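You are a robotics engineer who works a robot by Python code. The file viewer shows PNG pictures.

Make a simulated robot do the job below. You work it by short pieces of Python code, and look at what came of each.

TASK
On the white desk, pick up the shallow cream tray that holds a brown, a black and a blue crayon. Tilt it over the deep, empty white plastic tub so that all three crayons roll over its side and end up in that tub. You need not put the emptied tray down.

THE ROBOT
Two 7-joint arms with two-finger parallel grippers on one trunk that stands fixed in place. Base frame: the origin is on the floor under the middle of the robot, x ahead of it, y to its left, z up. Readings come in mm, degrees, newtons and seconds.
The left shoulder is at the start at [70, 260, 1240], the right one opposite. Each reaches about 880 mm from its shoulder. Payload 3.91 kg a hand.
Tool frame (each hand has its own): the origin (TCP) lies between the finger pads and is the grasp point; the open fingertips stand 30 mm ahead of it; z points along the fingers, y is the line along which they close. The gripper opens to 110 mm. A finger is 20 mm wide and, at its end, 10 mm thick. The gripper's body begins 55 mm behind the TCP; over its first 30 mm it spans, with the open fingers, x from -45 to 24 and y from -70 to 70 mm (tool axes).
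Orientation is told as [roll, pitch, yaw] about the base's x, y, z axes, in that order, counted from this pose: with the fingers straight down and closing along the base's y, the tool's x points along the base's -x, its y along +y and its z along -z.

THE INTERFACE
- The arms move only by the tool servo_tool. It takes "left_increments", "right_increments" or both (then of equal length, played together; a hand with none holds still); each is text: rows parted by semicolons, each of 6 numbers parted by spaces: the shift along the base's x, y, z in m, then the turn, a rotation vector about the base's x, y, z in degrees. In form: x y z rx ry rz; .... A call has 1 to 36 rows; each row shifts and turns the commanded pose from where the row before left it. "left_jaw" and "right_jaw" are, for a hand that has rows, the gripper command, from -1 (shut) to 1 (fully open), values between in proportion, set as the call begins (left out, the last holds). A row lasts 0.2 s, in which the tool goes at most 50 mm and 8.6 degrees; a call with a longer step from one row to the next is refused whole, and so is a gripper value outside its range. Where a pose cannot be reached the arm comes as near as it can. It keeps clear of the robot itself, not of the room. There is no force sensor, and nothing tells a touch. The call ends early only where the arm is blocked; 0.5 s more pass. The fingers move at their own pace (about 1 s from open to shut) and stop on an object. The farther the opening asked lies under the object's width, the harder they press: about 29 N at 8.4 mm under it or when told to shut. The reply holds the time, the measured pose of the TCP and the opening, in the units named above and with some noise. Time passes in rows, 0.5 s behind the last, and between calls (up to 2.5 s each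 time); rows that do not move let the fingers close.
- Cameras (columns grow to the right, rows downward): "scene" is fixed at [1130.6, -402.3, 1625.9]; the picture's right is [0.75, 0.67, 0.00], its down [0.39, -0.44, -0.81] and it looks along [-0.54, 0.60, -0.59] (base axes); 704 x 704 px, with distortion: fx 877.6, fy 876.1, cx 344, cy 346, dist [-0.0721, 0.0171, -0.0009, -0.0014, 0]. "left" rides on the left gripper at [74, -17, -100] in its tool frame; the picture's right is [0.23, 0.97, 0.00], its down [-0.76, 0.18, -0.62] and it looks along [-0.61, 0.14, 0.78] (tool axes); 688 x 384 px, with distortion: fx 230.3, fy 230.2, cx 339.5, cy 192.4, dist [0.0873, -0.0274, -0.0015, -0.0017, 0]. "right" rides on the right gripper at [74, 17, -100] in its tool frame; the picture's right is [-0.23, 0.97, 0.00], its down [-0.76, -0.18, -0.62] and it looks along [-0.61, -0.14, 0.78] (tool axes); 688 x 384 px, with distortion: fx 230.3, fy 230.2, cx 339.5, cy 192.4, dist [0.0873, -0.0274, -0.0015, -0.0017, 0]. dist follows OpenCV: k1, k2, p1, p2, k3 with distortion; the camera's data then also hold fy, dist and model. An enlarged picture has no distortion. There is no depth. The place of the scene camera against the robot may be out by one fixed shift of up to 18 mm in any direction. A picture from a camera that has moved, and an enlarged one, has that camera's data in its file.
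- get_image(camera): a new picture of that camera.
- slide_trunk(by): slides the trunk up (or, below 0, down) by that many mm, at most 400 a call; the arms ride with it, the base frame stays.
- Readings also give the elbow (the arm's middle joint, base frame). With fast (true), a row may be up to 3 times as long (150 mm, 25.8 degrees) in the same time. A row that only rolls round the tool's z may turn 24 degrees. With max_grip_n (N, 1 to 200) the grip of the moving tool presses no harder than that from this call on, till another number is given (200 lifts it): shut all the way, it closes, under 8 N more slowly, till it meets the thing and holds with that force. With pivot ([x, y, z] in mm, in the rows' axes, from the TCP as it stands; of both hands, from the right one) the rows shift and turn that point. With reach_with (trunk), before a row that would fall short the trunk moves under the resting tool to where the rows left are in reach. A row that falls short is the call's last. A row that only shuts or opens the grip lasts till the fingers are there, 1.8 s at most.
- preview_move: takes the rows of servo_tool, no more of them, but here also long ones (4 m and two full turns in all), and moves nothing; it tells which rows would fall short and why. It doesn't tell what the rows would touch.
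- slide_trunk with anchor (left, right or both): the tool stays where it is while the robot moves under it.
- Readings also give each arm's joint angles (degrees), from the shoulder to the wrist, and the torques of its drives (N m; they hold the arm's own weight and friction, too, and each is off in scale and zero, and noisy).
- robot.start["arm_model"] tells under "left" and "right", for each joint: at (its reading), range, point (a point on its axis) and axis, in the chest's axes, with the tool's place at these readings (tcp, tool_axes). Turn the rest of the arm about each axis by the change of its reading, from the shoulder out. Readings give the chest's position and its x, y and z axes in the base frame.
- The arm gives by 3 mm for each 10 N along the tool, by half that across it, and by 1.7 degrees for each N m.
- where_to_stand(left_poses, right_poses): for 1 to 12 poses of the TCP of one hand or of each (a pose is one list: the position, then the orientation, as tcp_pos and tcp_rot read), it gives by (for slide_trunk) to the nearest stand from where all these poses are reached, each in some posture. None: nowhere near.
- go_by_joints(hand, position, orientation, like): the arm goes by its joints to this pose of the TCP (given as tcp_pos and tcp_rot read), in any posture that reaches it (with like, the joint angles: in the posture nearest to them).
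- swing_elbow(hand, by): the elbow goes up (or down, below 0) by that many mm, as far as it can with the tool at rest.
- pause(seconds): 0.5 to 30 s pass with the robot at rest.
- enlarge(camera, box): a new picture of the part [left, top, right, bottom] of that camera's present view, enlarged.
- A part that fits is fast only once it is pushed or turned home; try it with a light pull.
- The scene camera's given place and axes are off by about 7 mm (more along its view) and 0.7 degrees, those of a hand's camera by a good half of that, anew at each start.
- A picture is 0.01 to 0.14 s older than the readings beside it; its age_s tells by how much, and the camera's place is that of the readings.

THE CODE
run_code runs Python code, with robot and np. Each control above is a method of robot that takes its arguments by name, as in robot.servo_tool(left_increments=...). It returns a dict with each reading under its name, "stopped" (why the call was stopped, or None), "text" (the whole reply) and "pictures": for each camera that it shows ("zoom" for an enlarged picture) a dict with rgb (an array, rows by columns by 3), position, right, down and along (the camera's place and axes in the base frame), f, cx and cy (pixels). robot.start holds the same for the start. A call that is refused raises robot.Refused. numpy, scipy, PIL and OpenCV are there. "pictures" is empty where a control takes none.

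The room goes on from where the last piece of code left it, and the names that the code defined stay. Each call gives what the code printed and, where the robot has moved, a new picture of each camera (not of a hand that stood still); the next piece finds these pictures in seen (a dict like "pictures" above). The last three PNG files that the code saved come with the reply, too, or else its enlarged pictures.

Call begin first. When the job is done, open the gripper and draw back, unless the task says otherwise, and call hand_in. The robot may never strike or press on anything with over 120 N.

Request:
begin()

```text
The code runs in /workdir/runs/start0.
clock: 0.0
left_tcp_pos: [394.8, 495.1, 1056.6]
left_tcp_rot: [0.0, 0.0, 0.0]
left_grip_width: 110.2
left_joint angles: [-25.8, 122.0, 14.1, 118.6, -62.7, 17.8, 134.2]
left_joint torques: [10.82, 12.1, 6.31, -1.67, 0.01, 0.03, -0.05]
left_elbow: [185.6, 577.2, 1412.9]
right_tcp_pos: [456.3, 16.5, 1158.2]
right_tcp_rot: [-0.1, -0.1, 0.0]
right_grip_width: 109.9
right_joint angles: [131.1, -3.0, -111.1, 96.9, -61.2, 38.0, -168.0]
right_joint torques: [22.85, 5.8, 6.83, -2.78, -0.4, 0.07, -0.17]
right_elbow: [361.4, -211.1, 1480.6]
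trunk travel left (down, up): [-750.0, 190.0]
chest position: [-0.5, -0.4, 1240.1]
chest axes: [[1.0, 0.0, -0.0001], [0.0, 1.0, -0.0002], [0.0001, 0.0002, 1.0]]
at 0 s; pictures: scene, right, left
```

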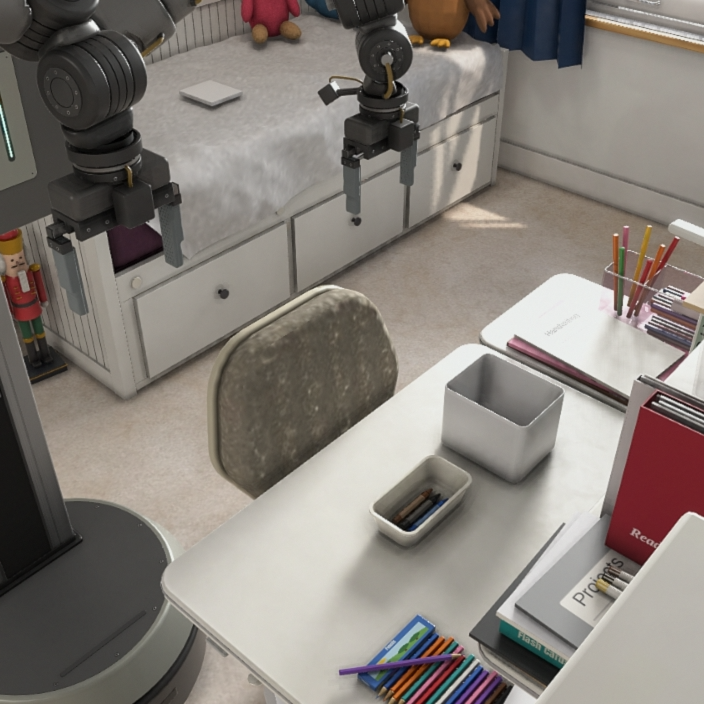

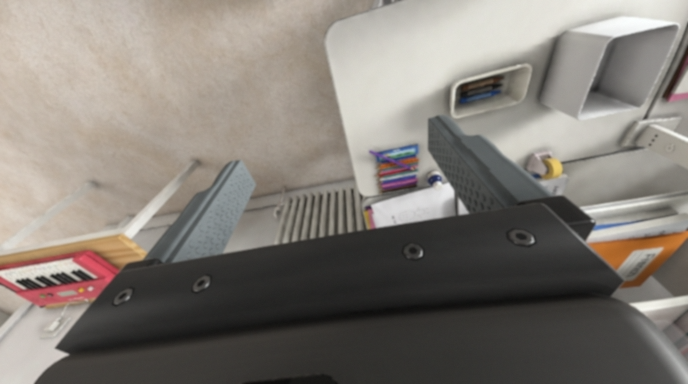

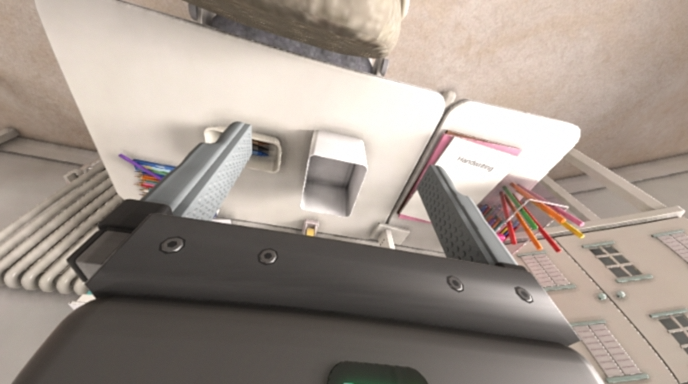

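```python
import json
print(robot.start.keys())
for k,v in robot.start['pictures'].items():
    print(k,{a:b for a,b in v.items() if a!='rgb'})
print(robot.start['arm_model'])
r=robot.enlarge(camera='scene',box=[350,330,590,570])
print({a:b for a,b in r['pictures']['zoom'].items() if a!='rgb'})
Z1=r['pictures']['zoom']
r=robot.enlarge(camera='right',box=[430,0,688,144])
Z2=r['pictures']['zoom']
r=robot.enlarge(camera='left',box=[180,100,400,230])
Z3=r['pictures']['zoom']
print(Z1['rgb'].shape,Z2['rgb'].shape,Z3['rgb'].shape)
```

```text
dict_keys(['stopped', 'text', 'clock', 'left_tcp_pos', 'left_tcp_rot', 'left_grip_width', 'left_joint angles', 'left_joint torques', 'left_elbow', 'right_tcp_pos', 'right_tcp_rot', 'right_grip_width', 'right_joint angles', 'right_joint torques', 'right_elbow', 'trunk travel left (down, up)', 'chest position', 'chest axes', 'pictures', 'arm_model'])
scene {'position': array([1130.6, -402.3, 1625.9]), 'right': array([0.7468, 0.665 , 0.    ]), 'down': array([ 0.3927, -0.441 , -0.8071]), 'along': array([-0.5367,  0.6027, -0.5905]), 'f': 877.6, 'cx': 344.0, 'cy': 346.0, 'fy': 876.1, 'dist': array([-0.0721,  0.0171, -0.0009, -0.0014,  0.    ]), 'model': 'radial', 'age_s': 0.082}
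right {'position': array([ 381.9,   34.2, 1258.6]), 'right': array([ 2.278e-01,  9.737e-01, -2.000e-04]), 'down': array([ 0.7618, -0.1782,  0.6229]), 'along': array([ 0.6065, -0.142 , -0.7823]), 'f': 230.3, 'cx': 339.5, 'cy': 192.4, 'fy': 230.2, 'dist': array([ 0.0873, -0.0274, -0.0015, -0.0017,  0.    ]), 'model': 'radial', 'age_s': 0.039}
left {'position': array([ 321.9,  478.8, 1158.1]), 'right': array([-2.264e-01,  9.740e-01,  3.000e-04]), 'down': array([0.7621, 0.1769, 0.6228]), 'along': array([ 0.6066,  0.1412, -0.7824]), 'f': 230.3, 'cx': 339.5, 'cy': 192.4, 'fy': 230.2, 'dist': array([ 0.0873, -0.0274, -0.0015, -0.0017,  0.    ]), 'model': 'radial', 'age_s': 0.037}
{'left': {'at': [-25.82, 121.99, 14.06, 118.63, -62.72, 17.75, 134.2], 'range': [[-66.0, 170.0], [-23.0, 147.0], [-147.0, 147.0], [2.0, 144.0], [-84.0, 84.0], [-115.0, 115.0], [-172.0, 172.0]], 'point': [[69.8, 187.5, 0.1], [69.8, 259.8, 0.1], [96.0, 356.1, 54.3], [186.9, 576.8, 173.3], [378.0, 477.4, 81.5], [394.5, 494.4, 7.7], [394.5, 494.4, -47.3]], 'axis': [[0.0, -1.0, -0.0002], [0.9003, 0.0001, -0.4354], [-0.2306, -0.8481, -0.4771], [-0.1395, 0.5141, -0.8463], [-0.6638, -0.6827, -0.3053], [-0.717, 0.6971, 0.0001], [-0.0002, -0.0003, 1.0]], 'slides': [False, False, False, False, False, False, False], 'tcp': [394.6, 494.5, -182.3], 'tool_axes': [[-1.0, -0.0001, -0.0002], [-0.0001, 1.0, 0.0003], [0.0002, 0.0003, -1.0]]}, 'right': {'at': [131.15, -2.99, -111.08, 96.92, -61.2, 38.01, -168.01], 'range': [[-66.0, 170.0], [-23.0, 147.0], [-147.0, 147.0], [2.0, 144.0], [-84.0, 84.0], [-115.0, 115.0], [-172.0, 172.0]], 'point': [[69.8, -188.1, 0.0], [69.8, -260.5, 0.0], [155.2, -254.5, 74.6], [360.5, -211.9, 239.3], [409.5, 6.5, 170.3], [456.2, 16.4, 109.3], [456.2, 16.4, 54.3]], 'axis': [[0.0, -1.0, -0.0002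], [0.6581, 0.0002, -0.7529], [0.7519, 0.052, 0.6572], [-0.6282, 0.359, 0.6903], [0.7705, 0.164, 0.616], [-0.208, 0.9781, -0.0002], [0.0003, -0.0001, -1.0]], 'slides': [False, False, False, False, False, False, False], 'tcp': [456.3, 16.4, -80.7], 'tool_axes': [[-1.0, -0.0003, -0.0003], [-0.0003, 1.0, -0.0001], [0.0003, -0.0001, -1.0]]}}
{'position': array([1130.6, -402.3, 1625.9]), 'right': array([0.7468, 0.665 , 0.    ]), 'down': array([ 0.3927, -0.441 , -0.8071]), 'along': array([-0.5367,  0.6027, -0.5905]), 'f': 2540.4, 'cx': -17.1, 'cy': 46.5, 'age_s': 0.082}
(704, 704, 3) (382, 688, 3) (382, 688, 3)
at 0 s; pictures: 002_zoom.png, 003_zoom.png, 004_zoom.png
```

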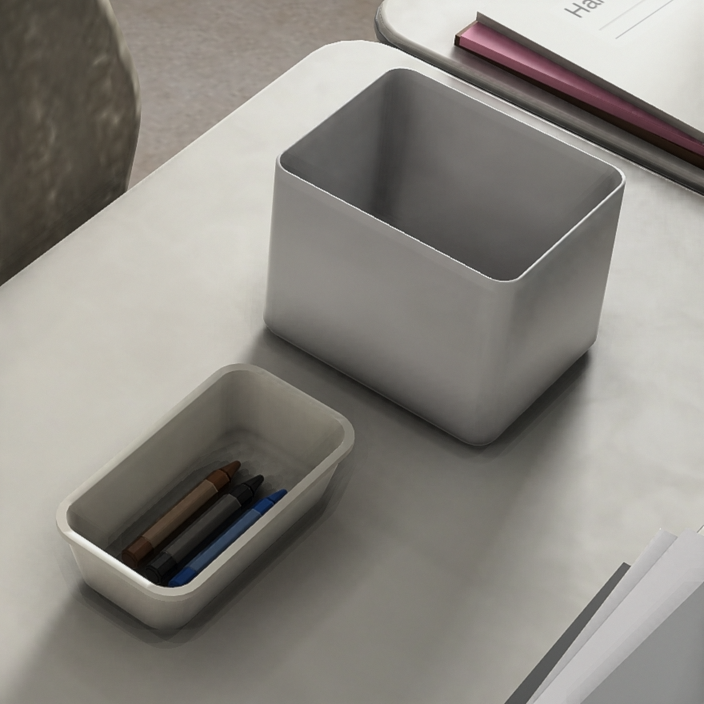

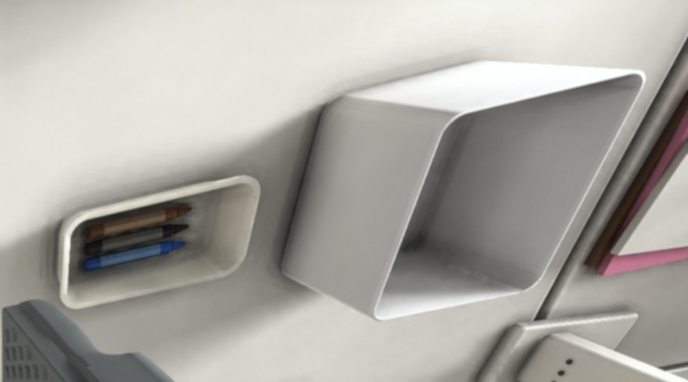

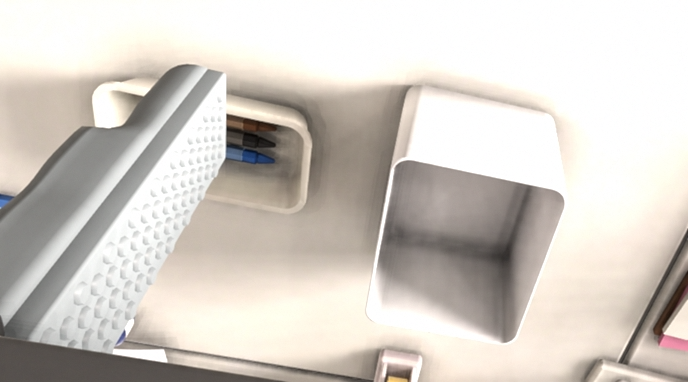

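```python
import cv2
from PIL import Image
from scipy.spatial.transform import Rotation as Rot
def ray(c,p):
    if 'dist' in c and c.get('dist') is not None:
        K=np.array([[c['f'],0,c['cx']],[0,c.get('fy',c['f']),c['cy']],[0,0,1.]])
        u=cv2.undistortPoints(np.array([[p]],float),K,np.array(c['dist'],float))[0,0]
    else:
        u=[(p[0]-c['cx'])/c['f'],(p[1]-c['cy'])/c['f']]
    d=u[0]*np.array(c['right'])+u[1]*np.array(c['down'])+np.array(c['along'])
    return np.array(c['position'],float),d/np.linalg.norm(d)
def tri(*obs):
    A=np.zeros((3,3));b=np.zeros(3);R=[]
    for c,p in obs:
        o,d=ray(c,p);M=np.eye(3)-np.outer(d,d);A+=M;b+=M@o;R.append((o,M))
    x=np.linalg.solve(A,b)
    return x.round(1),[round(float(np.linalg.norm(M@(x-o))),1) for o,M in R]
def onz(c,p,z):
    o,d=ray(c,p);return (o+d*(z-o[2])/d[2]).round(1)
def proj(c,X):
    X=np.atleast_2d(np.array(X,float))-np.array(c['position'])
    P=np.c_[X@c['right'],X@c['down'],X@c['along']]
    K=np.array([[c['f'],0,c['cx']],[0,c.get('fy',c['f']),c['cy']],[0,0,1.]])
    d=np.array(c['dist'],float) if c.get('dist') is not None else np.zeros(5)
    return cv2.projectPoints(P,np.zeros(3),np.zeros(3),K,d)[0][:,0]
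for n,a,b,c in [('A',(278,160),(452,117),(401,158)),('B',(400,68),(643,72),(563,194)),('C',(624,176),(532,290),(512,341)),('D',(510,282),(377,318),(368,318))]:
    print('tub',n,tri((Z1,a),(Z2,b),(Z3,c)),tri((Z2,b),(Z3,c)))
for n,a,b in [('-+',(240,365),(255,179)),('++',(353,432),(240,268)),('+-',(175,596),(65,306)),('--',(57,520),(67,218))]:
    print('tray',n,tri((Z1,a),(Z2,b)))
print('tray -+',tri((Z2,(255,179)),(Z3,(304,116))),'++',tri((Z2,(240,268)),(Z3,(299,208))))
print('blue tip',tri((Z1,(286,491)),(Z2,(186,244)),(Z3,(275,160))))
print('black tip',tri((Z1,(262,477)),(Z2,(189,227)),(Z3,(275,144))))
print('brown tip',tri((Z1,(240,463)),(Z2,(191,208)),(Z3,(276,127))))
print('tub bottom A',tri((Z1,(266,326)),(Z2,(332,99)),(Z3,(412,87))))
print('tub bottom D',tri((Z1,(480,445)),(Z2,(282,272))))
```

```text
tub A (array([544.4, 479.1, 773.9]), [11.9, 9.6, 2.6]) (array([545.6, 476.2, 764.7]), [2.3, 2.3])
tub B (array([546.4, 588.9, 773.7]), [13.1, 9.6, 4.2]) (array([545.5, 585. , 767.6]), [3.2, 3.2])
tub C (array([689.4, 590.2, 772.9]), [11.6, 6.7, 5.3]) (array([690.8, 588. , 765.8]), [0.1, 0.1])
tub D (array([688.2, 477.7, 774. ]), [11.8, 6.9, 5.1]) (array([686.9, 473.3, 769.7]), [0.9, 0.9])
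tray -+ (array([580.7, 407.2, 700.1]), [10.2, 10.2])
tray ++ (array([653.8, 408.3, 701.1]), [7.7, 7.7])
tray +- (array([653.9, 258.9, 704. ]), [9.1, 9.1])
tray -- (array([577.9, 259.5, 699.8]), [11.2, 11.2])
tray -+ (array([577.4, 401.4, 688.1]), [3.3, 3.3]) ++ (array([653. , 403.5, 694.2]), [0.5, 0.5])
blue tip (array([633.8, 378. , 666.3]), [10.4, 8.1, 3.6])
black tip (array([618.6, 377.7, 666.7]), [10.3, 7.9, 3.6])
brown tip (array([603.3, 377.8, 665.8]), [11.2, 8.8, 3.3])
tub bottom A (array([546.3, 477.6, 659.8]), [11.0, 8.9, 2.6])
tub bottom D (array([688.4, 478.9, 659.2]), [10.0, 10.0])
at 0 s; pictures: none, as the robot has not moved
```

```python
R0=np.diag([-1.,1,-1])
def rpy2R(r): return Rot.from_euler('xyz',r,degrees=True).as_matrix()@R0
def R2rpy(R): return Rot.from_matrix(R@R0.T).as_euler('xyz',degrees=True)
S=dict(robot.start)
def upd(r):
    for k,v in r.items():
        if k not in('pictures',): S[k]=v
    return r
def pose(h): return np.array(S[h+'_tcp_pos'],float),rpy2R(S[h+'_tcp_rot'])
def rows_between(p0,Ra,p1,Rb,step=30,astep=6,nmin=1):
    rv=Rot.from_matrix(Rb@Ra.T).as_rotvec(degrees=True);d=np.array(p1,float)-p0
    n=int(max(nmin,np.ceil(np.linalg.norm(d)/step),np.ceil(np.linalg.norm(rv)/astep)))
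    return [np.r_[d/n/1000,rv/n]]*n
def txt(rows): return '; '.join(' '.join('%.6f'%x for x in r) for r in rows)
def show(h):
    print(h,S[h+'_tcp_pos'],S[h+'_tcp_rot'],'w',S[h+'_grip_width'],'q',S[h+'_joint angles'],'elbow',S[h+'_elbow'],'chest',S['chest position'],'stopped',S['stopped'])
def move(h,p,R=None,step=30,astep=6,nmin=1,**kw):
    p0,Ra=pose(h)
    if R is None:R=Ra
    rows=rows_between(p0,Ra,p,R,step,astep,nmin)
    for i in range(0,len(rows),36):
        r=upd(robot.servo_tool(**{h+'_increments':txt(rows[i:i+36])},**kw))
        if r['stopped']:break
    show(h);return r
P0=robot.start['pictures']
r=move('right',[430,16,1158],rpy2R([0,-35,0]))
r=move('left',[420,400,1056],rpy2R([0,-30,0]))
print(r['text'])
```

```text
right [429.6, 16.1, 1159.5] [0.3, -34.6, -0.2] w 109.9 q [140.1, -9.1, -106.7, 122.9, -65.7, 2.6, -139.5] elbow [312.6, -169.0, 1515.5] chest [-0.4, -0.5, 1240.1] stopped None
left [418.6, 398.6, 1056.2] [0.0, -30.0, -0.3] w 110.2 q [-28.7, 119.5, 21.0, 143.0, -51.1, -20.7, 155.6] elbow [189.6, 583.9, 1397.7] chest [-0.7, 0.0, 1240.1] stopped None
clock: 3.4
left_tcp_pos: [418.6, 398.6, 1056.2]
left_tcp_rot: [0.0, -30.0, -0.3]
left_grip_width: 110.2
left_joint angles: [-28.7, 119.5, 21.0, 143.0, -51.1, -20.7, 155.6]
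left_joint torques: [10.12, 9.73, 5.97, -1.31, 0.36, -0.4, -0.02]
left_elbow: [189.6, 583.9, 1397.7]
right_tcp_pos: [429.6, 15.8, 1159.3]
right_tcp_rot: [0.2, -34.6, -0.1]
right_grip_width: 109.9
right_joint angles: [140.0, -9.1, -106.7, 122.9, -65.7, 2.6, -139.5]
right_joint torques: [17.8, 7.8, 5.63, -2.2, -0.97, -0.27, -0.12]
right_elbow: [313.9, -171.6, 1517.9]
left joints allow a turn about the tool's z of: [330.0, -20.0]
trunk travel left (down, up): [-750.0, 190.0]
chest position: [-0.7, 0.0, 1240.1]
chest axes: [[1.0, 0.0, 0.0], [0.0, 1.0, -0.0006], [0.0, 0.0006, 1.0]]
at 3 s; pictures: scene, right, left
```

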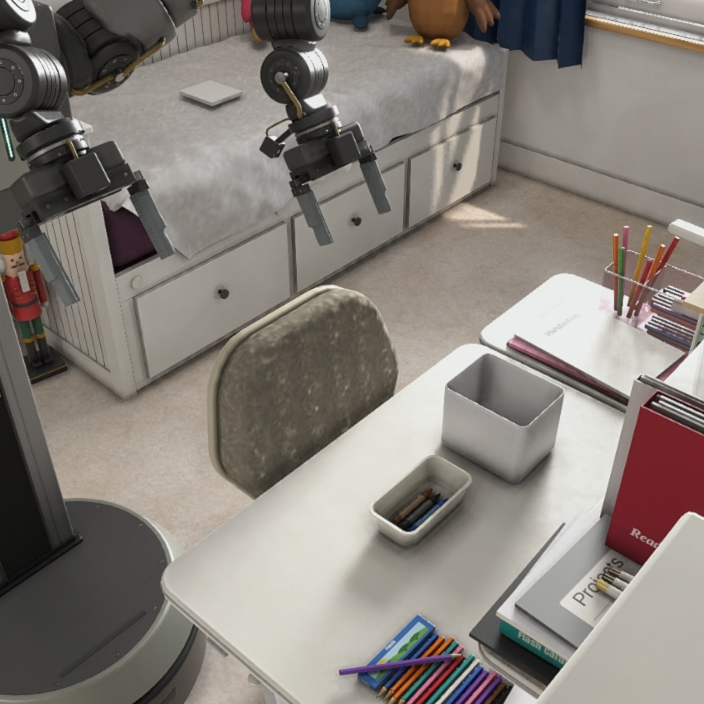

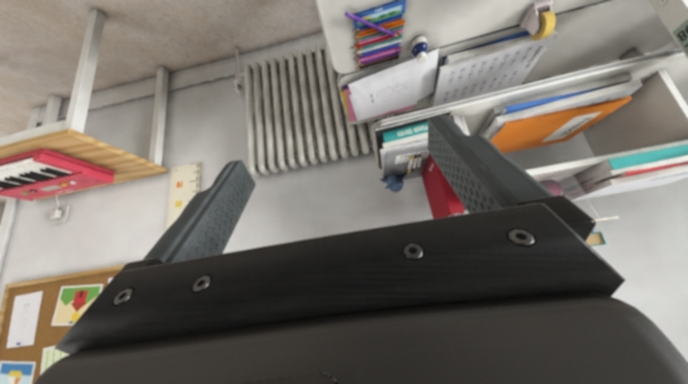

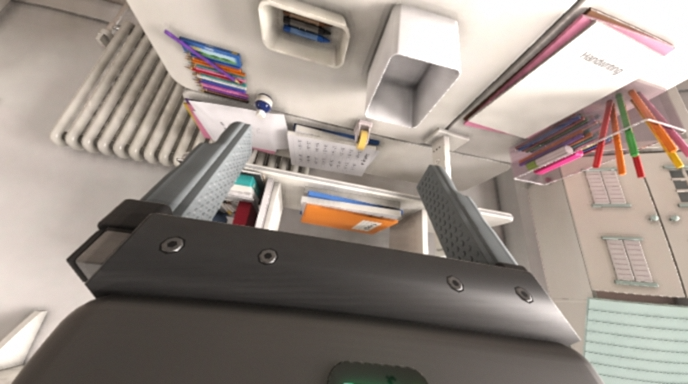

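```python
P1=dict(seen)
print('orange R',tri((P1['right'],(632,98)),(P1['left'],(397,222))))
print('orange L',tri((P1['right'],(490,143)),(P1['left'],(301,221))))
print('tape',tri((P1['right'],(546,24)),(P1['left'],(363,140))))
print('desk corner',tri((P0['right'],(329,30)),(P0['scene'],(165,580))))
for p in [(330,287),(260,320),(215,370),(385,320)]:
    print('chair',p,[onz(P0['scene'],p,z) for z in (650,700,750,800,850)])
for p in [(395,45),(350,58),(280,40),(215,15)]:
    print('chairL',p,[onz(P0['left'],p,z) for z in (650,700,750,800,850)])
for p in [(165,580),(470,345),(300,465)]: print('desk edge',onz(P0['scene'],p,660))
for p in [(45,5),(440,95),(240,45)]: print('desk edge L',onz(P0['left'],p,650))
def Rz(a): return Rot.from_euler('z',a,degrees=True).as_matrix()
def Rx(a): return Rot.from_euler('x',a,degrees=True).as_matrix()
def Ry(a): return Rot.from_euler('y',a,degrees=True).as_matrix()
Rg=Ry(-40)@R0
poses=[[615,262,700]+list(R2rpy(Rg)),[615,262,850]+list(R2rpy(Rg))]
for t in (0,45,90,120):
    poses.append([545,560,840]+list(R2rpy(Rx(t)@Rz(-90)@Rg)))
    print(t,(Rx(t)@Rz(-90)@Rg).round(2).tolist())
print(np.round(poses))
print(robot.where_to_stand(left_poses=[[float(x) for x in p] for p in poses])['text'])
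print(robot.where_to_stand(right_poses=[[float(x) for x in p] for p in poses])['text'])
```

```text
orange R (array([916.1, 652.3, 913.7]), [1.2, 1.2])
orange L (array([986. , 378.8, 931.3]), [8.2, 8.2])
tape (array([863.5, 517.5, 697.3]), [1.9, 1.9])
desk corner (array([425. ,   8.8, 655.6]), [7.1, 7.1])
chair (330, 287) [array([ 83.9, 729.5, 650. ]), array([137.5, 671.5, 700. ]), array([191.1, 613.5, 750. ]), array([244.7, 555.5, 800. ]), array([298.4, 497.6, 850. ])]
chair (260, 320) [array([ 62.9, 548.8, 650. ]), array([117.6, 500. , 700. ]), array([172.3, 451.3, 750. ]), array([227. , 402.6, 800. ]), array([281.7, 353.8, 850. ])]
chair (215, 370) [array([117.8, 382.6, 650. ]), array([169.7, 342.4, 700. ]), array([221.6, 302.2, 750. ]), array([273.5, 262. , 800. ]), array([325.4, 221.7, 850. ])]
chair (385, 320) [array([246.1, 712. , 650. ]), array([291.5, 654.9, 700. ]), array([336.8, 597.8, 750. ]), array([382.1, 540.7, 800. ]), array([427.4, 483.6, 850. ])]
chairL (395, 45) [array([357.7, 591.7, 650. ]), array([354.2, 580.6, 700. ]), array([350.6, 569.5, 750. ]), array([347.1, 558.4, 800. ]), array([343.6, 547.3, 850. ])]
chairL (350, 58) [array([395. , 516.6, 650. ]), array([387.8, 512.9, 700. ]), array([380.6, 509.1, 750. ]), array([373.4, 505.4, 800. ]), array([366.3, 501.7, 850. ])]
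chairL (280, 40) [array([398.2, 386.9, 650. ]), array([390.7, 395.9, 700. ]), array([383.2, 405. , 750. ]), array([375.7, 414. , 800. ]), array([368.2, 423.1, 850. ])]
chairL (215, 15) [array([390.5, 279.4, 650. ]), array([383.7, 299. , 700. ]), array([377. , 318.7, 750. ]), array([370.2, 338.3, 800. ]), array([363.5, 357.9, 850. ])]
desk edge [432.   12.9 660. ]
desk edge [426.6 742.6 660. ]
desk edge [412.4 300.2 660. ]
desk edge L [443.1  12.1 650. ]
desk edge L [418.1 715.  650. ]
desk edge L [423.5 317.4 650. ]
0 [[-0.0, 1.0, 0.0], [0.77, 0.0, -0.64], [-0.64, 0.0, -0.77]]
45 [[-0.0, 1.0, 0.0], [1.0, 0.0, 0.09], [0.09, 0.0, -1.0]]
90 [[-0.0, 1.0, 0.0], [0.64, 0.0, 0.77], [0.77, 0.0, -0.64]]
120 [[-0.0, 1.0, 0.0], [0.17, -0.0, 0.98], [0.98, 0.0, -0.17]]
[[615. 262. 700.   0. -40.   0.]
 [615. 262. 850.   0. -40.   0.]
 [545. 560. 840.  -0. -40. -90.]
 [545. 560. 840.   0.   5. -90.]
 [545. 560. 840.   0.  50. -90.]
 [545. 560. 840.   0.  80. -90.]]
by: -200.0
by: None
at 3 s; pictures: scene
```

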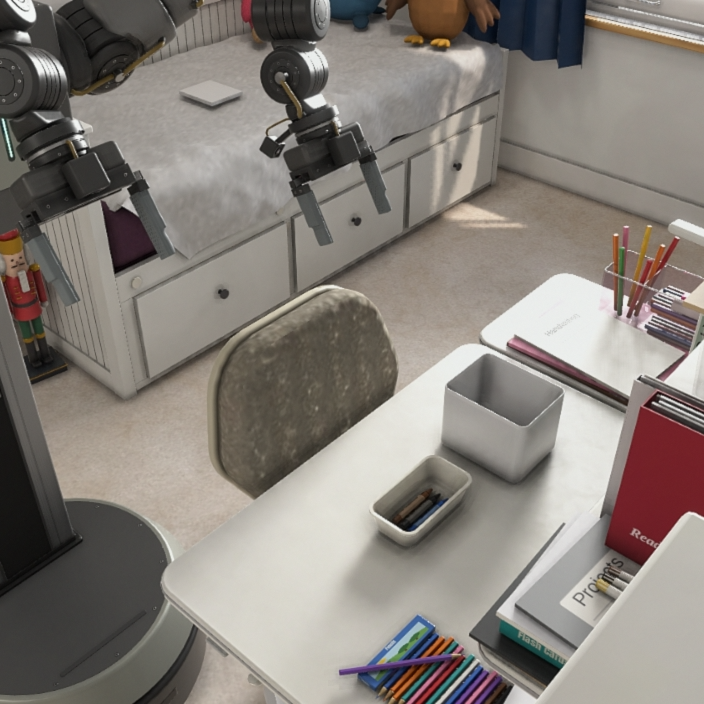

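```python
from scipy.optimize import least_squares
AM=robot.start['arm_model']
def fk(h,q,cz):
    m=AM[h];R=np.eye(3);t=np.zeros(3);pts=[]
    for i in range(7):
        a=np.array(m['axis'][i]);a/=np.linalg.norm(a);p=np.array(m['point'][i])
        pts.append(R@p+t+[0,0,cz])
        Ri=Rot.from_rotvec(a*np.radians(q[i]-m['at'][i])).as_matrix()
        t=R@(p-Ri@p)+t;R=R@Ri
    return R@np.array(m['tcp'])+t+[0,0,cz],R@np.array(m['tool_axes']).T,np.array(pts)
p,R,pts=fk('left',S['left_joint angles'],1240);print(p,R2rpy(R),pts.round())
def ik(h,p,R,q0,cz):
    rg=np.array(AM[h]['range']);q0=np.clip(q0,rg[:,0]+.1,rg[:,1]-.1)
    def f(q):
        a,B,_=fk(h,q,cz)
        mid=(q-rg.mean(1))/((rg[:,1]-rg[:,0])/2)
        return np.r_[a-p,3*Rot.from_matrix(B@R.T).as_rotvec(degrees=True),0.01*(q-q0),0.5*mid**5]
    s=least_squares(f,q0,bounds=(rg[:,0],rg[:,1]));return s.x,np.linalg.norm(s.fun[:6])
for cz in (1140,1040,960):
    q=np.array(S['left_joint angles']);print('cz',cz)
    seq=[([560,330,900],Ry(-20)@R0),([615,262,700],Rg),([615,262,850],Rg),([580,400,850],Rz(-45)@Rg)]+[([545,560,840],Rx(t)@Rz(-90)@Rg) for t in (0,30,60,90,110,130)]
    for p,R in seq:
        q,e=ik('left',np.array(p,float),R,q,cz);pts=fk('left',q,cz)[2]
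        print(p,R2rpy(R).round(),q.round(),round(e,1),pts[3].round(),pts[4].round())
```

```text
[ 418.83749923  398.33329896 1057.73331698] [  0.10374777 -30.00819524  -0.26493888] [[  70.  188. 1240.]
 [  70.  260. 1240.]
 [  97.  359. 1289.]
 [ 189.  584. 1398.]
 [ 309.  410. 1298.]
 [ 324.  398. 1222.]
 [ 351.  398. 1175.]]
cz 1140
[560, 330, 900] [  0. -20.   0.] [-58. 142.  39. 112. -46.  -6. 156.] 0.0 [ 345.  480. 1281.] [ 476.  333. 1154.]
[615, 262, 700] [  0. -40.   0.] [-66. 147.  17. 110.  -4. -21. 147.] 136.0 [ 376.  458. 1244.] [ 458.  374. 1042.]
[615, 262, 850] [  0. -40.   0.] [-66. 147.  33. 112. -23. -30. 154.] 26.6 [ 379.  452. 1249.] [ 473.  316. 1083.]
[580, 400, 850] [ -0. -40. -45.] [-62. 129.  15.  98.   4.  12.  94.] 0.0 [ 299.  549. 1230.] [ 448.  510. 1053.]
[545, 560, 840] [ -0. -40. -90.] [-66. 127.   6.  66.   6.  61.  52.] 31.5 [ 295.  558. 1207.] [ 459.  642. 1062.]
[545, 560, 840] [  0. -10. -90.] [-63. 140.   0.  73. -13.  44.  46.] 0.0 [ 342.  503. 1243.] [ 506.  566. 1089.]
[545, 560, 840] [  0.  20. -90.] [-64. 146.  12.  84. -45.  13.  44.] 0.0 [ 368.  466. 1252.] [ 533.  457. 1085.]
[545, 560, 840] [  0.  50. -90.] [-66. 147.  19.  94. -62. -13.  53.] 40.6 [ 377.  457. 1245.] [ 516.  400. 1066.]
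[545, 560, 840] [  0.  70. -90.] [-66. 147.  20.  99. -69. -23.  56.] 82.7 [ 377.  457. 1245.] [ 502.  388. 1060.]
solution.py:74: UserWarning: Gimbal lock detected. Setting third angle to zero since it is not possible to uniquely determine all angles.
[545, 560, 840] [90. 90.  0.] [-66. 147.  19. 102. -74. -31.  58.] 127.7 [ 377.  457. 1245.] [ 491.  383. 1054.]
cz 1040
[560, 330, 900] [  0. -20.   0.] [-47. 141.  43. 112. -54.   6. 157.] 0.0 [ 309.  483. 1233.] [ 462.  327. 1149.]
[615, 262, 700] [  0. -40.   0.] [-66. 147.  25. 111. -12. -27. 149.] 58.2 [ 378.  455. 1147.] [468. 344. 961.]
[615, 262, 850] [  0. -40.   0.] [-61. 147.  48. 114. -47. -26. 164.] 0.0 [ 368.  447. 1184.] [ 473.  271. 1070.]
[580, 400, 850] [ -0. -40. -45.] [-51. 120.  31. 102. -22.  16.  91.] 0.0 [ 244.  580. 1147.] [ 444.  505. 1052.]
[545, 560, 840] [ -0. -40. -90.] [-63. 128.  10.  56.   1.  80.  54.] 0.0 [ 297.  553. 1122.] [ 483.  656. 1024.]
[545, 560, 840] [  0. -10. -90.] [-50. 142.  -2.  75. -21.  51.  42.] 0.0 [ 316.  496. 1207.] [ 505.  557. 1083.]
[545, 560, 840] [  0.  20. -90.] [-52. 146.  13.  86. -53.  19.  39.] 0.0 [ 337.  467. 1214.] [ 529.  451. 1080.]
[545, 560, 840] [  0.  50. -90.] [-65. 147.  32.  88. -84. -11.  48.] 6.0 [ 376.  452. 1157.] [ 549.  369. 1023.]
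[545, 560, 840] [  0.  70. -90.] [-66. 147.  28.  94. -84. -23.  54.] 49.5 [ 377.  454. 1150.] [529. 369. 993.]
[545, 560, 840] [90. 90.  0.] [-66. 147.  24.  97. -84. -33.  55.] 95.1 [ 378.  455. 1146.] [515. 377. 973.]
cz 960
[560, 330, 900] [  0. -20.   0.] [-39. 142.  46. 108. -60.  16. 154.] 0.0 [ 282.  476. 1189.] [ 451.  321. 1142.]
[615, 262, 700] [  0. -40.   0.] [-66. 147.  40. 112. -33. -31. 158.] 11.8 [ 379.  449. 1072.] [476. 295. 925.]
[615, 262, 850] [  0. -40.   0.] [-54. 145.  55. 113. -56. -17. 164.] 0.0 [ 342.  456. 1139.] [ 461.  268. 1066.]
[580, 400, 850] [ -0. -40. -45.] [-45. 118.  42. 101. -37.  22.  92.] 0.0 [ 224.  585. 1081.] [ 440.  499. 1050.]
[545, 560, 840] [ -0. -40. -90.] [-52. 131.   7.  56.  -6.  86.  52.] 0.0 [ 285.  545. 1088.] [ 484.  649. 1020.]
[545, 560, 840] [  0. -10. -90.] [-42. 144.  -4.  74. -27.  59.  39.] 0.0 [ 299.  481. 1167.] [ 503.  549. 1075.]
[545, 560, 840] [  0.  20. -90.] [-44. 147.  14.  84. -62.  26.  33.] 0.0 [ 314.  460. 1171.] [ 527.  445. 1075.]
[545, 560, 840] [  0.  50. -90.] [-53. 147.  29.  92. -84.  -5.  43.] 13.5 [ 345.  453. 1136.] [ 533.  372. 1024.]
[545, 560, 840] [  0.  70. -90.] [-53. 147.  25.  99. -84. -19.  49.] 53.4 [ 347.  455. 1132.] [514. 369. 992.]
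[545, 560, 840] [90. 90.  0.] [-55. 147.  21. 101. -84. -32.  50.] 95.9 [ 352.  457. 1121.] [505. 379. 962.]
at 3 s; pictures: none, as the robot has not moved
```

```python
import warnings;warnings.filterwarnings('ignore')
rng=np.random.default_rng(0)
rg=np.array(AM['left']['range'])
def marg(q): return np.minimum(q-rg[:,0],rg[:,1]-q).min()
seq=[([615,262,700],Rg),([615,262,850],Rg),([580,400,850],Rz(-45)@Rg)]+[([545,560,840],Rx(t)@Rz(-90)@Rg) for t in (0,30,60,90,110,125)]
for cz in (1140,1040,940):
    sols=[]
    for k in range(14):
        q,e=ik('left',np.array(seq[-1][0],float),seq[-1][1],rng.uniform(rg[:,0],rg[:,1]),cz)
        if e<1 and all(np.abs(q-s).max()>25 for s in sols): sols.append(q)
    for q in sols:
        out=[]
        for p,R in seq[::-1]:
            q,e=ik('left',np.array(p,float),R,q,cz);pts=fk('left',q,cz)[2]
            out.append((q.round(),round(e,1),pts[3].round(),round(marg(q))))
        print('cz',cz,'maxerr',max(o[1] for o in out),'marg',min(o[3] for o in out))
        if max(o[1] for o in out)<2:
            for o in out[::-1]:print('   ',*o)
```

```text
cz 1040 maxerr 37.3 marg 0
cz 1040 maxerr 37.3 marg 0
cz 940 maxerr 36.2 marg 0
cz 940 maxerr 36.2 marg 0
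at 3 s; pictures: none, as the robot has not moved
```

```python
import time
# fast FK
def mk(h):
    m=AM[h];ax=np.array(m['axis']);ax/=np.linalg.norm(ax,axis=1)[:,None];pt=np.array(m['point']);at=np.array(m['at'])
    K=[np.array([[0,-a[2],a[1]],[a[2],0,-a[0]],[-a[1],a[0],0]]) for a in ax];K2=[k@k for k in K]
    tcp=np.array(m['tcp']);TA=np.array(m['tool_axes']).T
    def f(q,cz):
        R=np.eye(3);t=np.array([0,0,cz*1.]);P=np.zeros((7,3));A=np.zeros((7,3));d=np.radians(q-at)
        for i in range(7):
            P[i]=R@pt[i]+t;A[i]=R@ax[i]
            Ri=np.eye(3)+np.sin(d[i])*K[i]+(1-np.cos(d[i]))*K2[i]
            t=R@(pt[i]-Ri@pt[i])+t;R=R@Ri
        return R@tcp+t,R@TA,P,A
    return f
FK={h:mk(h) for h in('left','right')}
def ik2(h,p,R,q,cz,it=60):
    rg=np.array(AM[h]['range']);q=np.array(q,float);mid=rg.mean(1);hw=(rg[:,1]-rg[:,0])/2
    for k in range(it):
        a,B,P,A=FK[h](q,cz)
        e=np.r_[p-a,200*cv2.Rodrigues(R@B.T)[0][:,0]]
        J=np.r_[np.cross(A,a-P).T,200*A.T]*np.pi/180
        w=np.ones(7)
        for rep in range(2):
            Jw=J*w;Ji=Jw.T@np.linalg.inv(Jw@Jw.T+0.02*np.eye(6))
            g=-8*((q-mid)/hw)**7*(k<it-10)*w
            dq=Ji@e+(g-Ji@(Jw@g))
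            bad=((q+dq>rg[:,1])&(q>=rg[:,1]-1e-6))|((q+dq<rg[:,0])&(q<=rg[:,0]+1e-6))
            if not bad.any():break
            w[bad]=0
        dq*=min(1,20/(np.abs(dq).max()+1e-9));q=np.clip(q+dq,rg[:,0],rg[:,1])
    return q,np.linalg.norm(e)
def evalseq(h,seq,cz,n=8):
    rg=np.array(AM[h]['range']);best=None
    for k in range(n):
        q,e=ik2(h,np.array(seq[0][0],float),seq[0][1],rng.uniform(rg[:,0],rg[:,1]),cz)
        if e>1: continue
        out=[]
        for p,R in seq:
            q,e=ik2(h,np.array(p,float),R,q,cz,30);P=FK[h](q,cz)[2]
            out.append((q.round(),round(e,1),P[3].round(),round(np.minimum(q-rg[:,0],rg[:,1]-q).min())))
        sc=min(o[3] for o in out)-max(o[1] for o in out)
        if best is None or sc>best[0]:best=(sc,out)
    return best
def mkseq(end,lean,yaw,flip=False):
    # end: -1 holds the -y end; lean>0: body toward the robot, pour toward tray +x->-x side
    Rg=Ry(-lean)@R0@(Rz(180) if flip else np.eye(3))
    g=np.array([615,330+end*68,700.])
    ext=Rz(yaw)@np.array([0,-end,0.])
    pour=Rz(yaw)@np.array([np.sign(lean),0,0.])
    ax=np.cross([0,0,1],pour)
    P=np.array([617,532,840.])-68*ext-pour*25
    s=[(g,Rg),(g+[0,0,150],Rg),((g+[0,0,150]+P)/2,Rz(yaw/2)@Rg)]
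    for t in (0,30,60,90,120): s.append((P,Rot.from_rotvec(ax*t,degrees=True).as_matrix()@Rz(yaw)@Rg))
    return s
t0=time.time();RES={}
for end in(-1,1):
  for lean in(45,-45):
    for yaw in(-90,90):
      for flip in (False,True):
        row=[]
        for cz in(1100,980,860):
            b=evalseq('left',mkseq(end,lean,yaw,flip),cz,5);RES[end,lean,yaw,flip,cz]=b
            row.append(None if b is None else round(b[0]))
        print(end,lean,yaw,flip,row)
print(time.time()-t0)
```

```text
-1 45 -90 False [-61, -86, -101]
-1 45 -90 True [-76, -86, -80]
-1 45 90 False [-70, -92, -87]
-1 45 90 True [-84, -62, -88]
-1 -45 -90 False [None, None, None]
-1 -45 -90 True [None, None, None]
-1 -45 90 False [None, None, None]
-1 -45 90 True [None, None, None]
1 45 -90 False [-70, -54, -72]
1 45 -90 True [-70, -55, -73]
1 45 90 False [-120, -100, -268]
1 45 90 True [0, -12, -163]
1 -45 -90 False [None, None, None]
1 -45 -90 True [None, None, None]
1 -45 90 False [None, None, None]
1 -45 90 True [None, None, None]
9.919752359390259
at 3 s; pictures: none, as the robot has not moved
```

```python
for key in [(-1,45,-90,False,980),(1,45,90,True,1100),(1,45,-90,False,980)]:
    print(key)
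    for o in RES[key][1]:print('   ',*o)
def best_ik(h,p,R,cz,n=8):
    rg=np.array(AM[h]['range']);b=(-999,None)
    for k in range(n):
        q,e=ik2(h,np.array(p,float),R,rng.uniform(rg[:,0],rg[:,1]),cz)
        sc=np.minimum(q-rg[:,0],rg[:,1]-q).min()-e
        if sc>b[0]:b=(sc,q)
    return b
for cz in(1100,950,800):
  for h in('left','right'):
    print(cz,h,'rot about x',[(t,round(best_ik(h,[548,532,840],Rx(t)@Rz(-90)@R0,cz,6)[0])) for t in(-90,-70,-45,0,45,70,90)])
```

```text
(-1, 45, -90, False, 980)
    [ 74.  44. -82. 110. -64. -51. 140.] 0.0 [355. 499. 903.] 20
    [ 108.   41. -100.  116.  -72.  -30.  161.] 0.0 [ 361.  487. 1067.] 11
    [101.  71. -94.  99. -52.  15.  81.] 0.0 [ 219.  608. 1007.] 32
    [ 119.   53. -147.   53.  -50.   80.   20.] 40.5 [ 294.  551. 1076.] 0
    [ 121.   46. -141.   53.  -81.   48.   -0.] 0.0 [ 320.  519. 1101.] 3
    [ 125.   45. -136.   75.  -83.   14.   21.] 0.0 [ 314.  513. 1123.] 1
    [ 124.   34. -147.   88.  -84.   -4.   41.] 10.4 [ 352.  459. 1138.] 0
    [ 117.   33. -147.   87.  -84.  -23.   42.] 85.6 [ 371.  453. 1107.] 0
(1, 45, 90, True, 1100)
    [ 30.  50. -41.  95. -32. -42. -99.] 0.0 [219. 538. 890.] 49
    [ 51.  56. -43. 107. -66. -42. -68.] 0.0 [261. 563. 976.] 18
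    [ 104.   43. -125.  106.  -78.  -40.   20.] 0.0 [ 358.  501. 1156.] 6
    [ 107.   29. -142.   86.  -84.   -9.   55.] 0.0 [ 403.  425. 1176.] 0
    [ 109.   46. -127.   83.  -77.    3.   34.] 0.0 [ 340.  517. 1171.] 7
    [ 104.   54. -119.   68.  -72.   29.   15.] 0.0 [ 310.  551. 1144.] 12
    [  97.   49. -133.   45.  -63.   74.    3.] 0.0 [ 335.  532. 1113.] 14
    [  76.   52. -116.   31.  -14.  106.   43.] 0.0 [ 316.  539. 1025.] 9
(1, 45, -90, False, 980)
    [ 31.  -2.  17. 106.  51. -93. -68.] 0.0 [290. 256. 671.] 21
    [  41.   14.    4.  113.   37. -114.  -37.] 0.0 [336. 353. 726.] 1
    [  61.    4.   48.   81.   10. -115.  -88.] 42.0 [410. 308. 819.] 0
    [  86.   36.   44.    2.   -1. -106. -116.] 54.5 [365. 498. 984.] 0
    [  93.   30.   13.    2.   -1. -101. -117.] 19.4 [ 393.  453. 1026.] 0
    [ 89.  28.  -6.  13. -51. -98. -67.] 0.0 [ 407.  433. 1002.] 11
    [  84.   26.  -31.   25.  -73. -100.  -36.] 0.0 [418. 411. 971.] 11
    [  80.   25.  -58.   32.  -72. -105.  -23.] 0.0 [422. 395. 937.] 10
1100 left rot about x [(-90, -25), (-70, 7), (-45, 5), (0, 7), (45, 4), (70, 5), (90, -54)]
1100 right rot about x [(-90, -530), (-70, -419), (-45, -391), (0, -294), (45, -238), (70, -169), (90, -191)]
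950 left rot about x [(-90, 1), (-70, 12), (-45, 13), (0, 6), (45, 2), (70, 5), (90, 9)]
950 right rot about x [(-90, -443), (-70, -425), (-45, -402), (0, -302), (45, -222), (70, -186), (90, -172)]
800 left rot about x [(-90, -57), (-70, 4), (-45, 12), (0, 12), (45, -48), (70, 0), (90, 10)]
800 right rot about x [(-90, -444), (-70, -439), (-45, -408), (0, -303), (45, -244), (70, -176), (90, -158)]
at 3 s; pictures: none, as the robot has not moved
```

```python
r=move('right',[456,16,1158],rpy2R([15,10,0]))
r=move('left',[470,430,1056],rpy2R([0,12,0]))
```

```text
right [456.6, 17.4, 1157.2] [15.0, 9.8, 0.2] w 109.9 q [123.7, 7.6, -107.0, 98.3, -53.3, 39.5, -167.2] elbow [393.7, -281.1, 1439.1] chest [-0.0, -0.7, 1239.6] stopped None
left [471.2, 431.6, 1056.5] [0.2, 12.0, 0.0] w 110.2 q [-47.1, 140.3, 27.2, 100.7, -62.3, 34.5, 136.8] elbow [307.1, 490.1, 1423.5] chest [-0.2, 0.6, 1240.2] stopped None
at 7 s; pictures: scene, right, left
```

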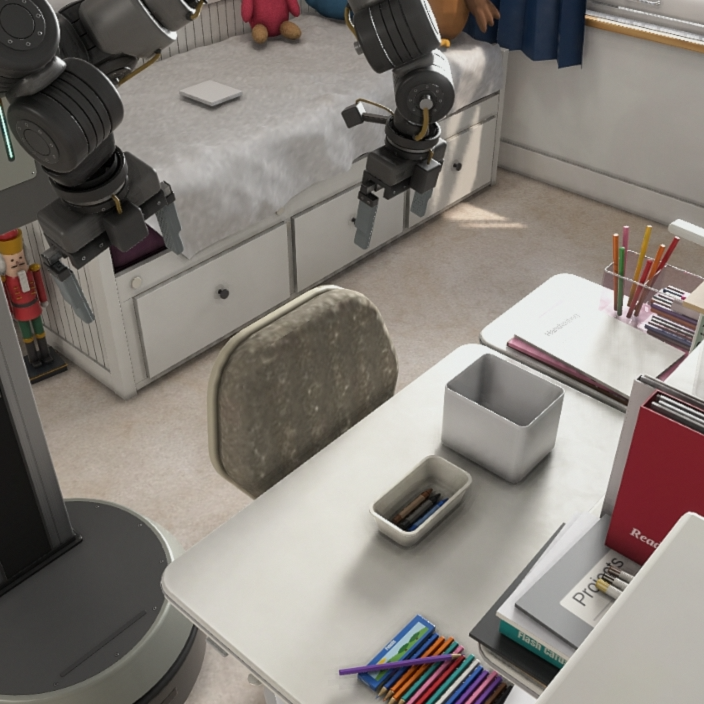

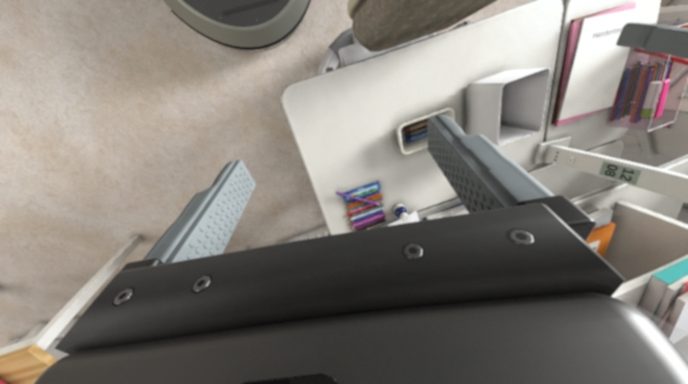

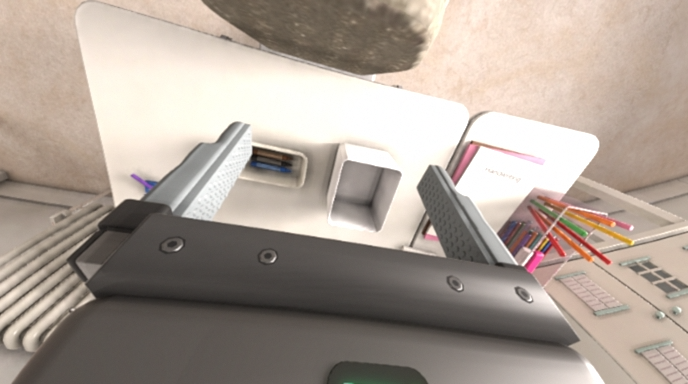

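```python
P2=dict(seen)
r=move('left',[420,430,1090],rpy2R([0,35,0]))
```

```text
left [417.1, 429.9, 1089.6] [0.4, 34.6, 0.4] w 110.2 q [-51.3, 147.0, 26.3, 93.7, -82.6, 52.9, 120.3] elbow [342.4, 449.5, 1421.5] chest [0.4, -0.2, 1239.3] stopped None
at 9 s; pictures: scene, left
```

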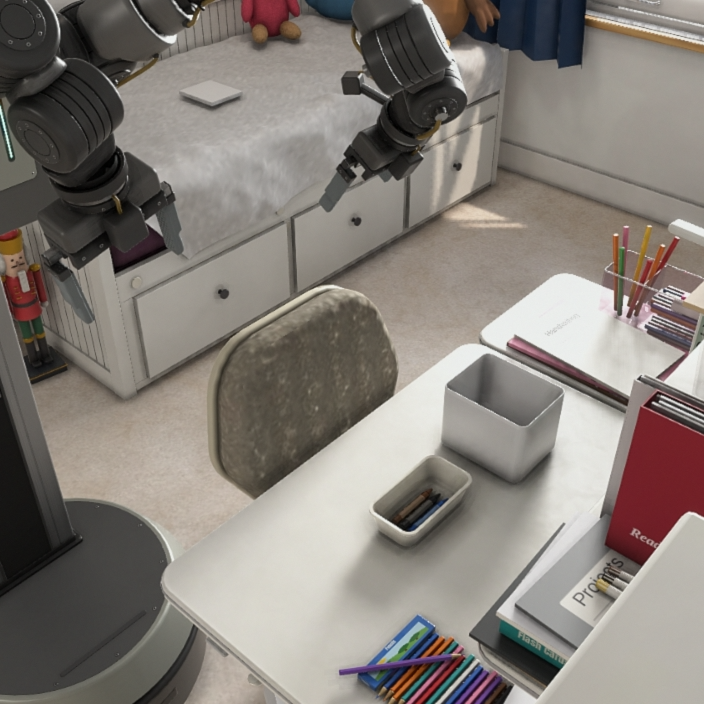

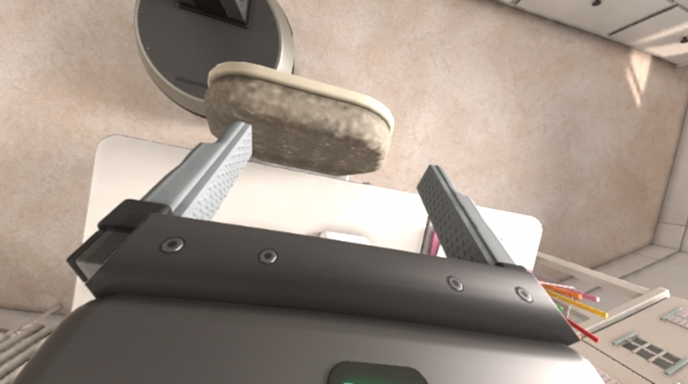

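```python
P3=dict(seen)
for z in (800,830,860,890):
    print(z,[onz(P3['left'],p,z)[:2] for p in[(230,66),(300,79),(375,102)]],[onz(P3['scene'],p,z)[:2] for p in[(235,345),(285,305),(325,289)]])
def boxd(P,lo,hi):
    P=np.atleast_2d(P);return np.linalg.norm(np.maximum(0,np.maximum(np.array(lo)-P,P-np.array(hi))),axis=1)
CH=([260,240,500],[385,570,850])
def clear(h,q,cz):
    a,B,P,A=FK[h](q,cz)
    pts=np.vstack([np.linspace(P[2],P[3],5),np.linspace(P[3],P[4],6),P[5],P[6]])
    return min(boxd(pts,*CH).min(),boxd(pts,[425,0,600],[900,750,650]).min(),boxd(pts,[545,476,650],[690,590,768]).min())-60
def evalseq(h,seq,cz,n=8,start=0):
    rg=np.array(AM[h]['range']);best=None;seenq=[]
    for k in range(n):
        q,e=ik2(h,np.array(seq[start][0],float),seq[start][1],rng.uniform(rg[:,0],rg[:,1]),cz)
        if e>1 or any(np.abs(q-s).max()<15 for s in seenq): continue
        seenq.append(q);out=[]
        for p,R in (seq if start==0 else seq[::-1]):
            q,e=ik2(h,np.array(p,float),R,q,cz,25);P=FK[h](q,cz)[2]
            out.append((q.round(),round(e,1),P[3].round(),round(np.minimum(q-rg[:,0],rg[:,1]-q).min()),round(clear(h,q,cz))))
            if e>30:break
        if start: out=out[::-1]
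        sc=min(min(o[3] for o in out),min(o[4] for o in out))-max(o[1] for o in out)
        if best is None or sc>best[0]:best=(sc,out)
    return best
def mkseq2(side,lean,yaw,flip,T=120):
    # long wall pinch. side -1: near wall. lean>0: fingers point +y
    Rg=Rx(lean)@Rz(90 if flip else -90)@R0
    off=np.array([side*35,-np.sign(lean)*25,0.])
    g=np.array([615,330,692.])+off
    pour=Rz(yaw)@np.array([-side,0,0.]);ax=np.cross([0,0,1],pour)
    lip=np.array([617,532,805.])-pour*15
    s=[(g,Rg),(g+[0,0,150],Rg)]
    for t in (0,30,60,90,T):
        Rt=Rot.from_rotvec(ax*t,degrees=True).as_matrix()@Rz(yaw)
        P=lip+Rt@(off+[side*37,0,0])+[0,0,25*(t<70)]
        if t==0:
            for f in(1/3,2/3): s.append(((g+[0,0,150])*(1-f)+P*f,Rz(yaw*f)@Rg))
        s.append((P,Rt@Rg))
    return s
t0=time.time();RES2={}
for side in(-1,1):
  for lean in(50,-50):
    for yaw in ((-90,-60) if lean>0 else (60,90)):
      for flip in (False,True):
        row=[]
        for cz in(1150,1050,950):
            b=evalseq('left',mkseq2(side,lean,yaw,flip),cz,6);RES2[side,lean,yaw,flip,cz]=b
            row.append(None if b is None else round(b[0]))
        print(side,lean,yaw,flip,row)
print(time.time()-t0)
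```

```text
800 [array([270.7, 265.5]), array([261.3, 373.7]), array([267. , 507.2])] [array([248.2, 326.9]), array([226.2, 462.3]), array([242.6, 544.9])]
830 [array([281. , 276.3]), array([272.3, 376.6]), array([277.6, 500.5])] [array([280.2, 300.4]), array([259. , 430.9]), array([274.9, 510.5])]
860 [array([291.4, 287. ]), array([283.3, 379.5]), array([288.2, 493.7])] [array([312.3, 273.9]), array([291.9, 399.5]), array([307.1, 476.1])]
890 [array([301.7, 297.8]), array([294.4, 382.4]), array([298.8, 486.9])] [array([344.3, 247.4]), array([324.7, 368.1]), array([339.4, 441.7])]
-1 50 -90 False [-53, None, None]
-1 50 -90 True [-37, None, None]
-1 50 -60 False [-123, None, None]
-1 50 -60 True [-121, None, None]
-1 -50 60 False [-98, -59, -39]
-1 -50 60 True [-92, -52, None]
-1 -50 90 False [-39, -39, -39]
-1 -50 90 True [-45, -39, None]
1 50 -90 False [-67, None, None]
1 50 -90 True [-50, -44, None]
1 50 -60 False [-87, -37, None]
1 50 -60 True [-64, -37, None]
1 -50 60 False [None, -60, -120]
1 -50 60 True [None, None, -130]
1 -50 90 False [None, -76, -39]
1 -50 90 True [None, None, -88]
5.092044353485107
at 9 s; pictures: none, as the robot has not moved
```

```python
CH=([260,250,500],[365,560,848])
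def mkseq3(typ,s,lean,pd,yaw,flip,T=115):
    if typ=='S':
        Rg=Ry(-lean)@R0@(Rz(180) if flip else np.eye(3));off=np.array([0,s*70,0.])
    else:
        Rg=Rx(lean)@Rz(90 if flip else -90)@R0;off=np.array([s*35,-np.sign(lean)*25,0.])
    g=np.array([615,330,692.])+off
    pour=Rz(yaw)@np.array([pd,0,0.]);ax=np.cross([0,0,1],pour)
    lip=np.array([617,532,800.])-pour*15
    sq=[(g,Rg),(g+[0,0,150],Rg)]
    for t in (0,30,60,90,T):
        Rt=Rot.from_rotvec(ax*t,degrees=True).as_matrix()@Rz(yaw)
        P=lip+Rt@(off-[pd*37,0,0])+[0,0,25*(t<70)]
        if t==0:
            for f in(1/3,2/3): sq.append(((g+[0,0,150])*(1-f)+P*f,Rz(yaw*f)@Rg))
        sq.append((P,Rt@Rg))
    return sq
t0=time.time();RES3={}
opts=[('S',s,l,pd) for s in(-1,1) for l,pd in[(45,1),(25,1),(0,1),(0,-1),(-20,-1),(20,-1)]]+[('L',s,l,-s) for s in(-1,1) for l in(-40,-20,0,20,40)]
for o in opts:
    row=[]
    for yaw in(-120,-90,-60,-30,0,30,60,90,120):
        bb=-99
        for flip in(False,True):
            for cz in(1100,1000):
                b=evalseq('left',mkseq3(*o,yaw,flip),cz,3);RES3[o+(yaw,flip,cz)]=b
                if b:bb=max(bb,round(b[0]))
        row.append(bb)
    print(o,row)
    if time.time()-t0>100:break
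print(time.time()-t0)
```

```text
('S', -1, 45, 1) [-90, -62, -90, -60, -94, -72, -68, -33, -31]
('S', -1, 25, 1) [-76, -30, -31, -31, -45, -93, -54, -56, -38]
('S', -1, 0, 1) [-44, -46, 1, -40, -30, -81, -99, -84, -37]
('S', -1, 0, -1) [-46, -63, -34, -99, -19, -32, -56, -60, -39]
('S', -1, -20, -1) [-43, -79, -79, -79, -79, -79, -43, -44, -79]
('S', -1, 20, -1) [-53, -59, -52, -40, -60, -60, -55, -69, -70]
('S', 1, 45, 1) [-41, -32, -49, -46, -46, -99, -50, 0, -39]
('S', 1, 25, 1) [-54, -33, -38, -32, -47, -66, -34, -4, -32]
('S', 1, 0, 1) [-46, -54, -44, -32, -32, -86, -99, -73, -45]
('S', 1, 0, -1) [-58, -31, -45, -39, -50, -39, -43, -7, 6]
('S', 1, -20, -1) [-86, -54, -67, -67, -67, -55, -99, -67, -67]
('S', 1, 20, -1) [-60, -48, -31, -60, -60, -41, -46, -60, -36]
('L', -1, -40, 1) [-75, -50, -59, -53, -99, -96, -47, -16, -37]
('L', -1, -20, 1) [-36, -69, -41, -60, -76, -57, -45, -18, -20]
('L', -1, 0, 1) [-34, -20, -7, -43, -34, -42, -42, -46, -34]
('L', -1, 20, 1) [-99, -58, -38, -46, -99, -47, -80, -36, -49]
('L', -1, 40, 1) [-41, 0, -38, -98, -38, -98, -51, -60, -99]
('L', 1, -40, -1) [-46, -57, -51, -58, -50, -46, -46, -46, -54]
('L', 1, -20, -1) [-64, -63, -61, -55, -41, -39, -25, 0, -24]
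('L', 1, 0, -1) [-31, -47, -32, -38, -41, -45, -51, -21, -8]
('L', 1, 20, -1) [-60, -32, -46, -35, -59, -34, -53, -53, -40]
('L', 1, 40, -1) [-37, -99, -31, -86, -52, -87, -39, -33, -45]
55.67426681518555
at 9 s; pictures: none, as the robot has not moved
```

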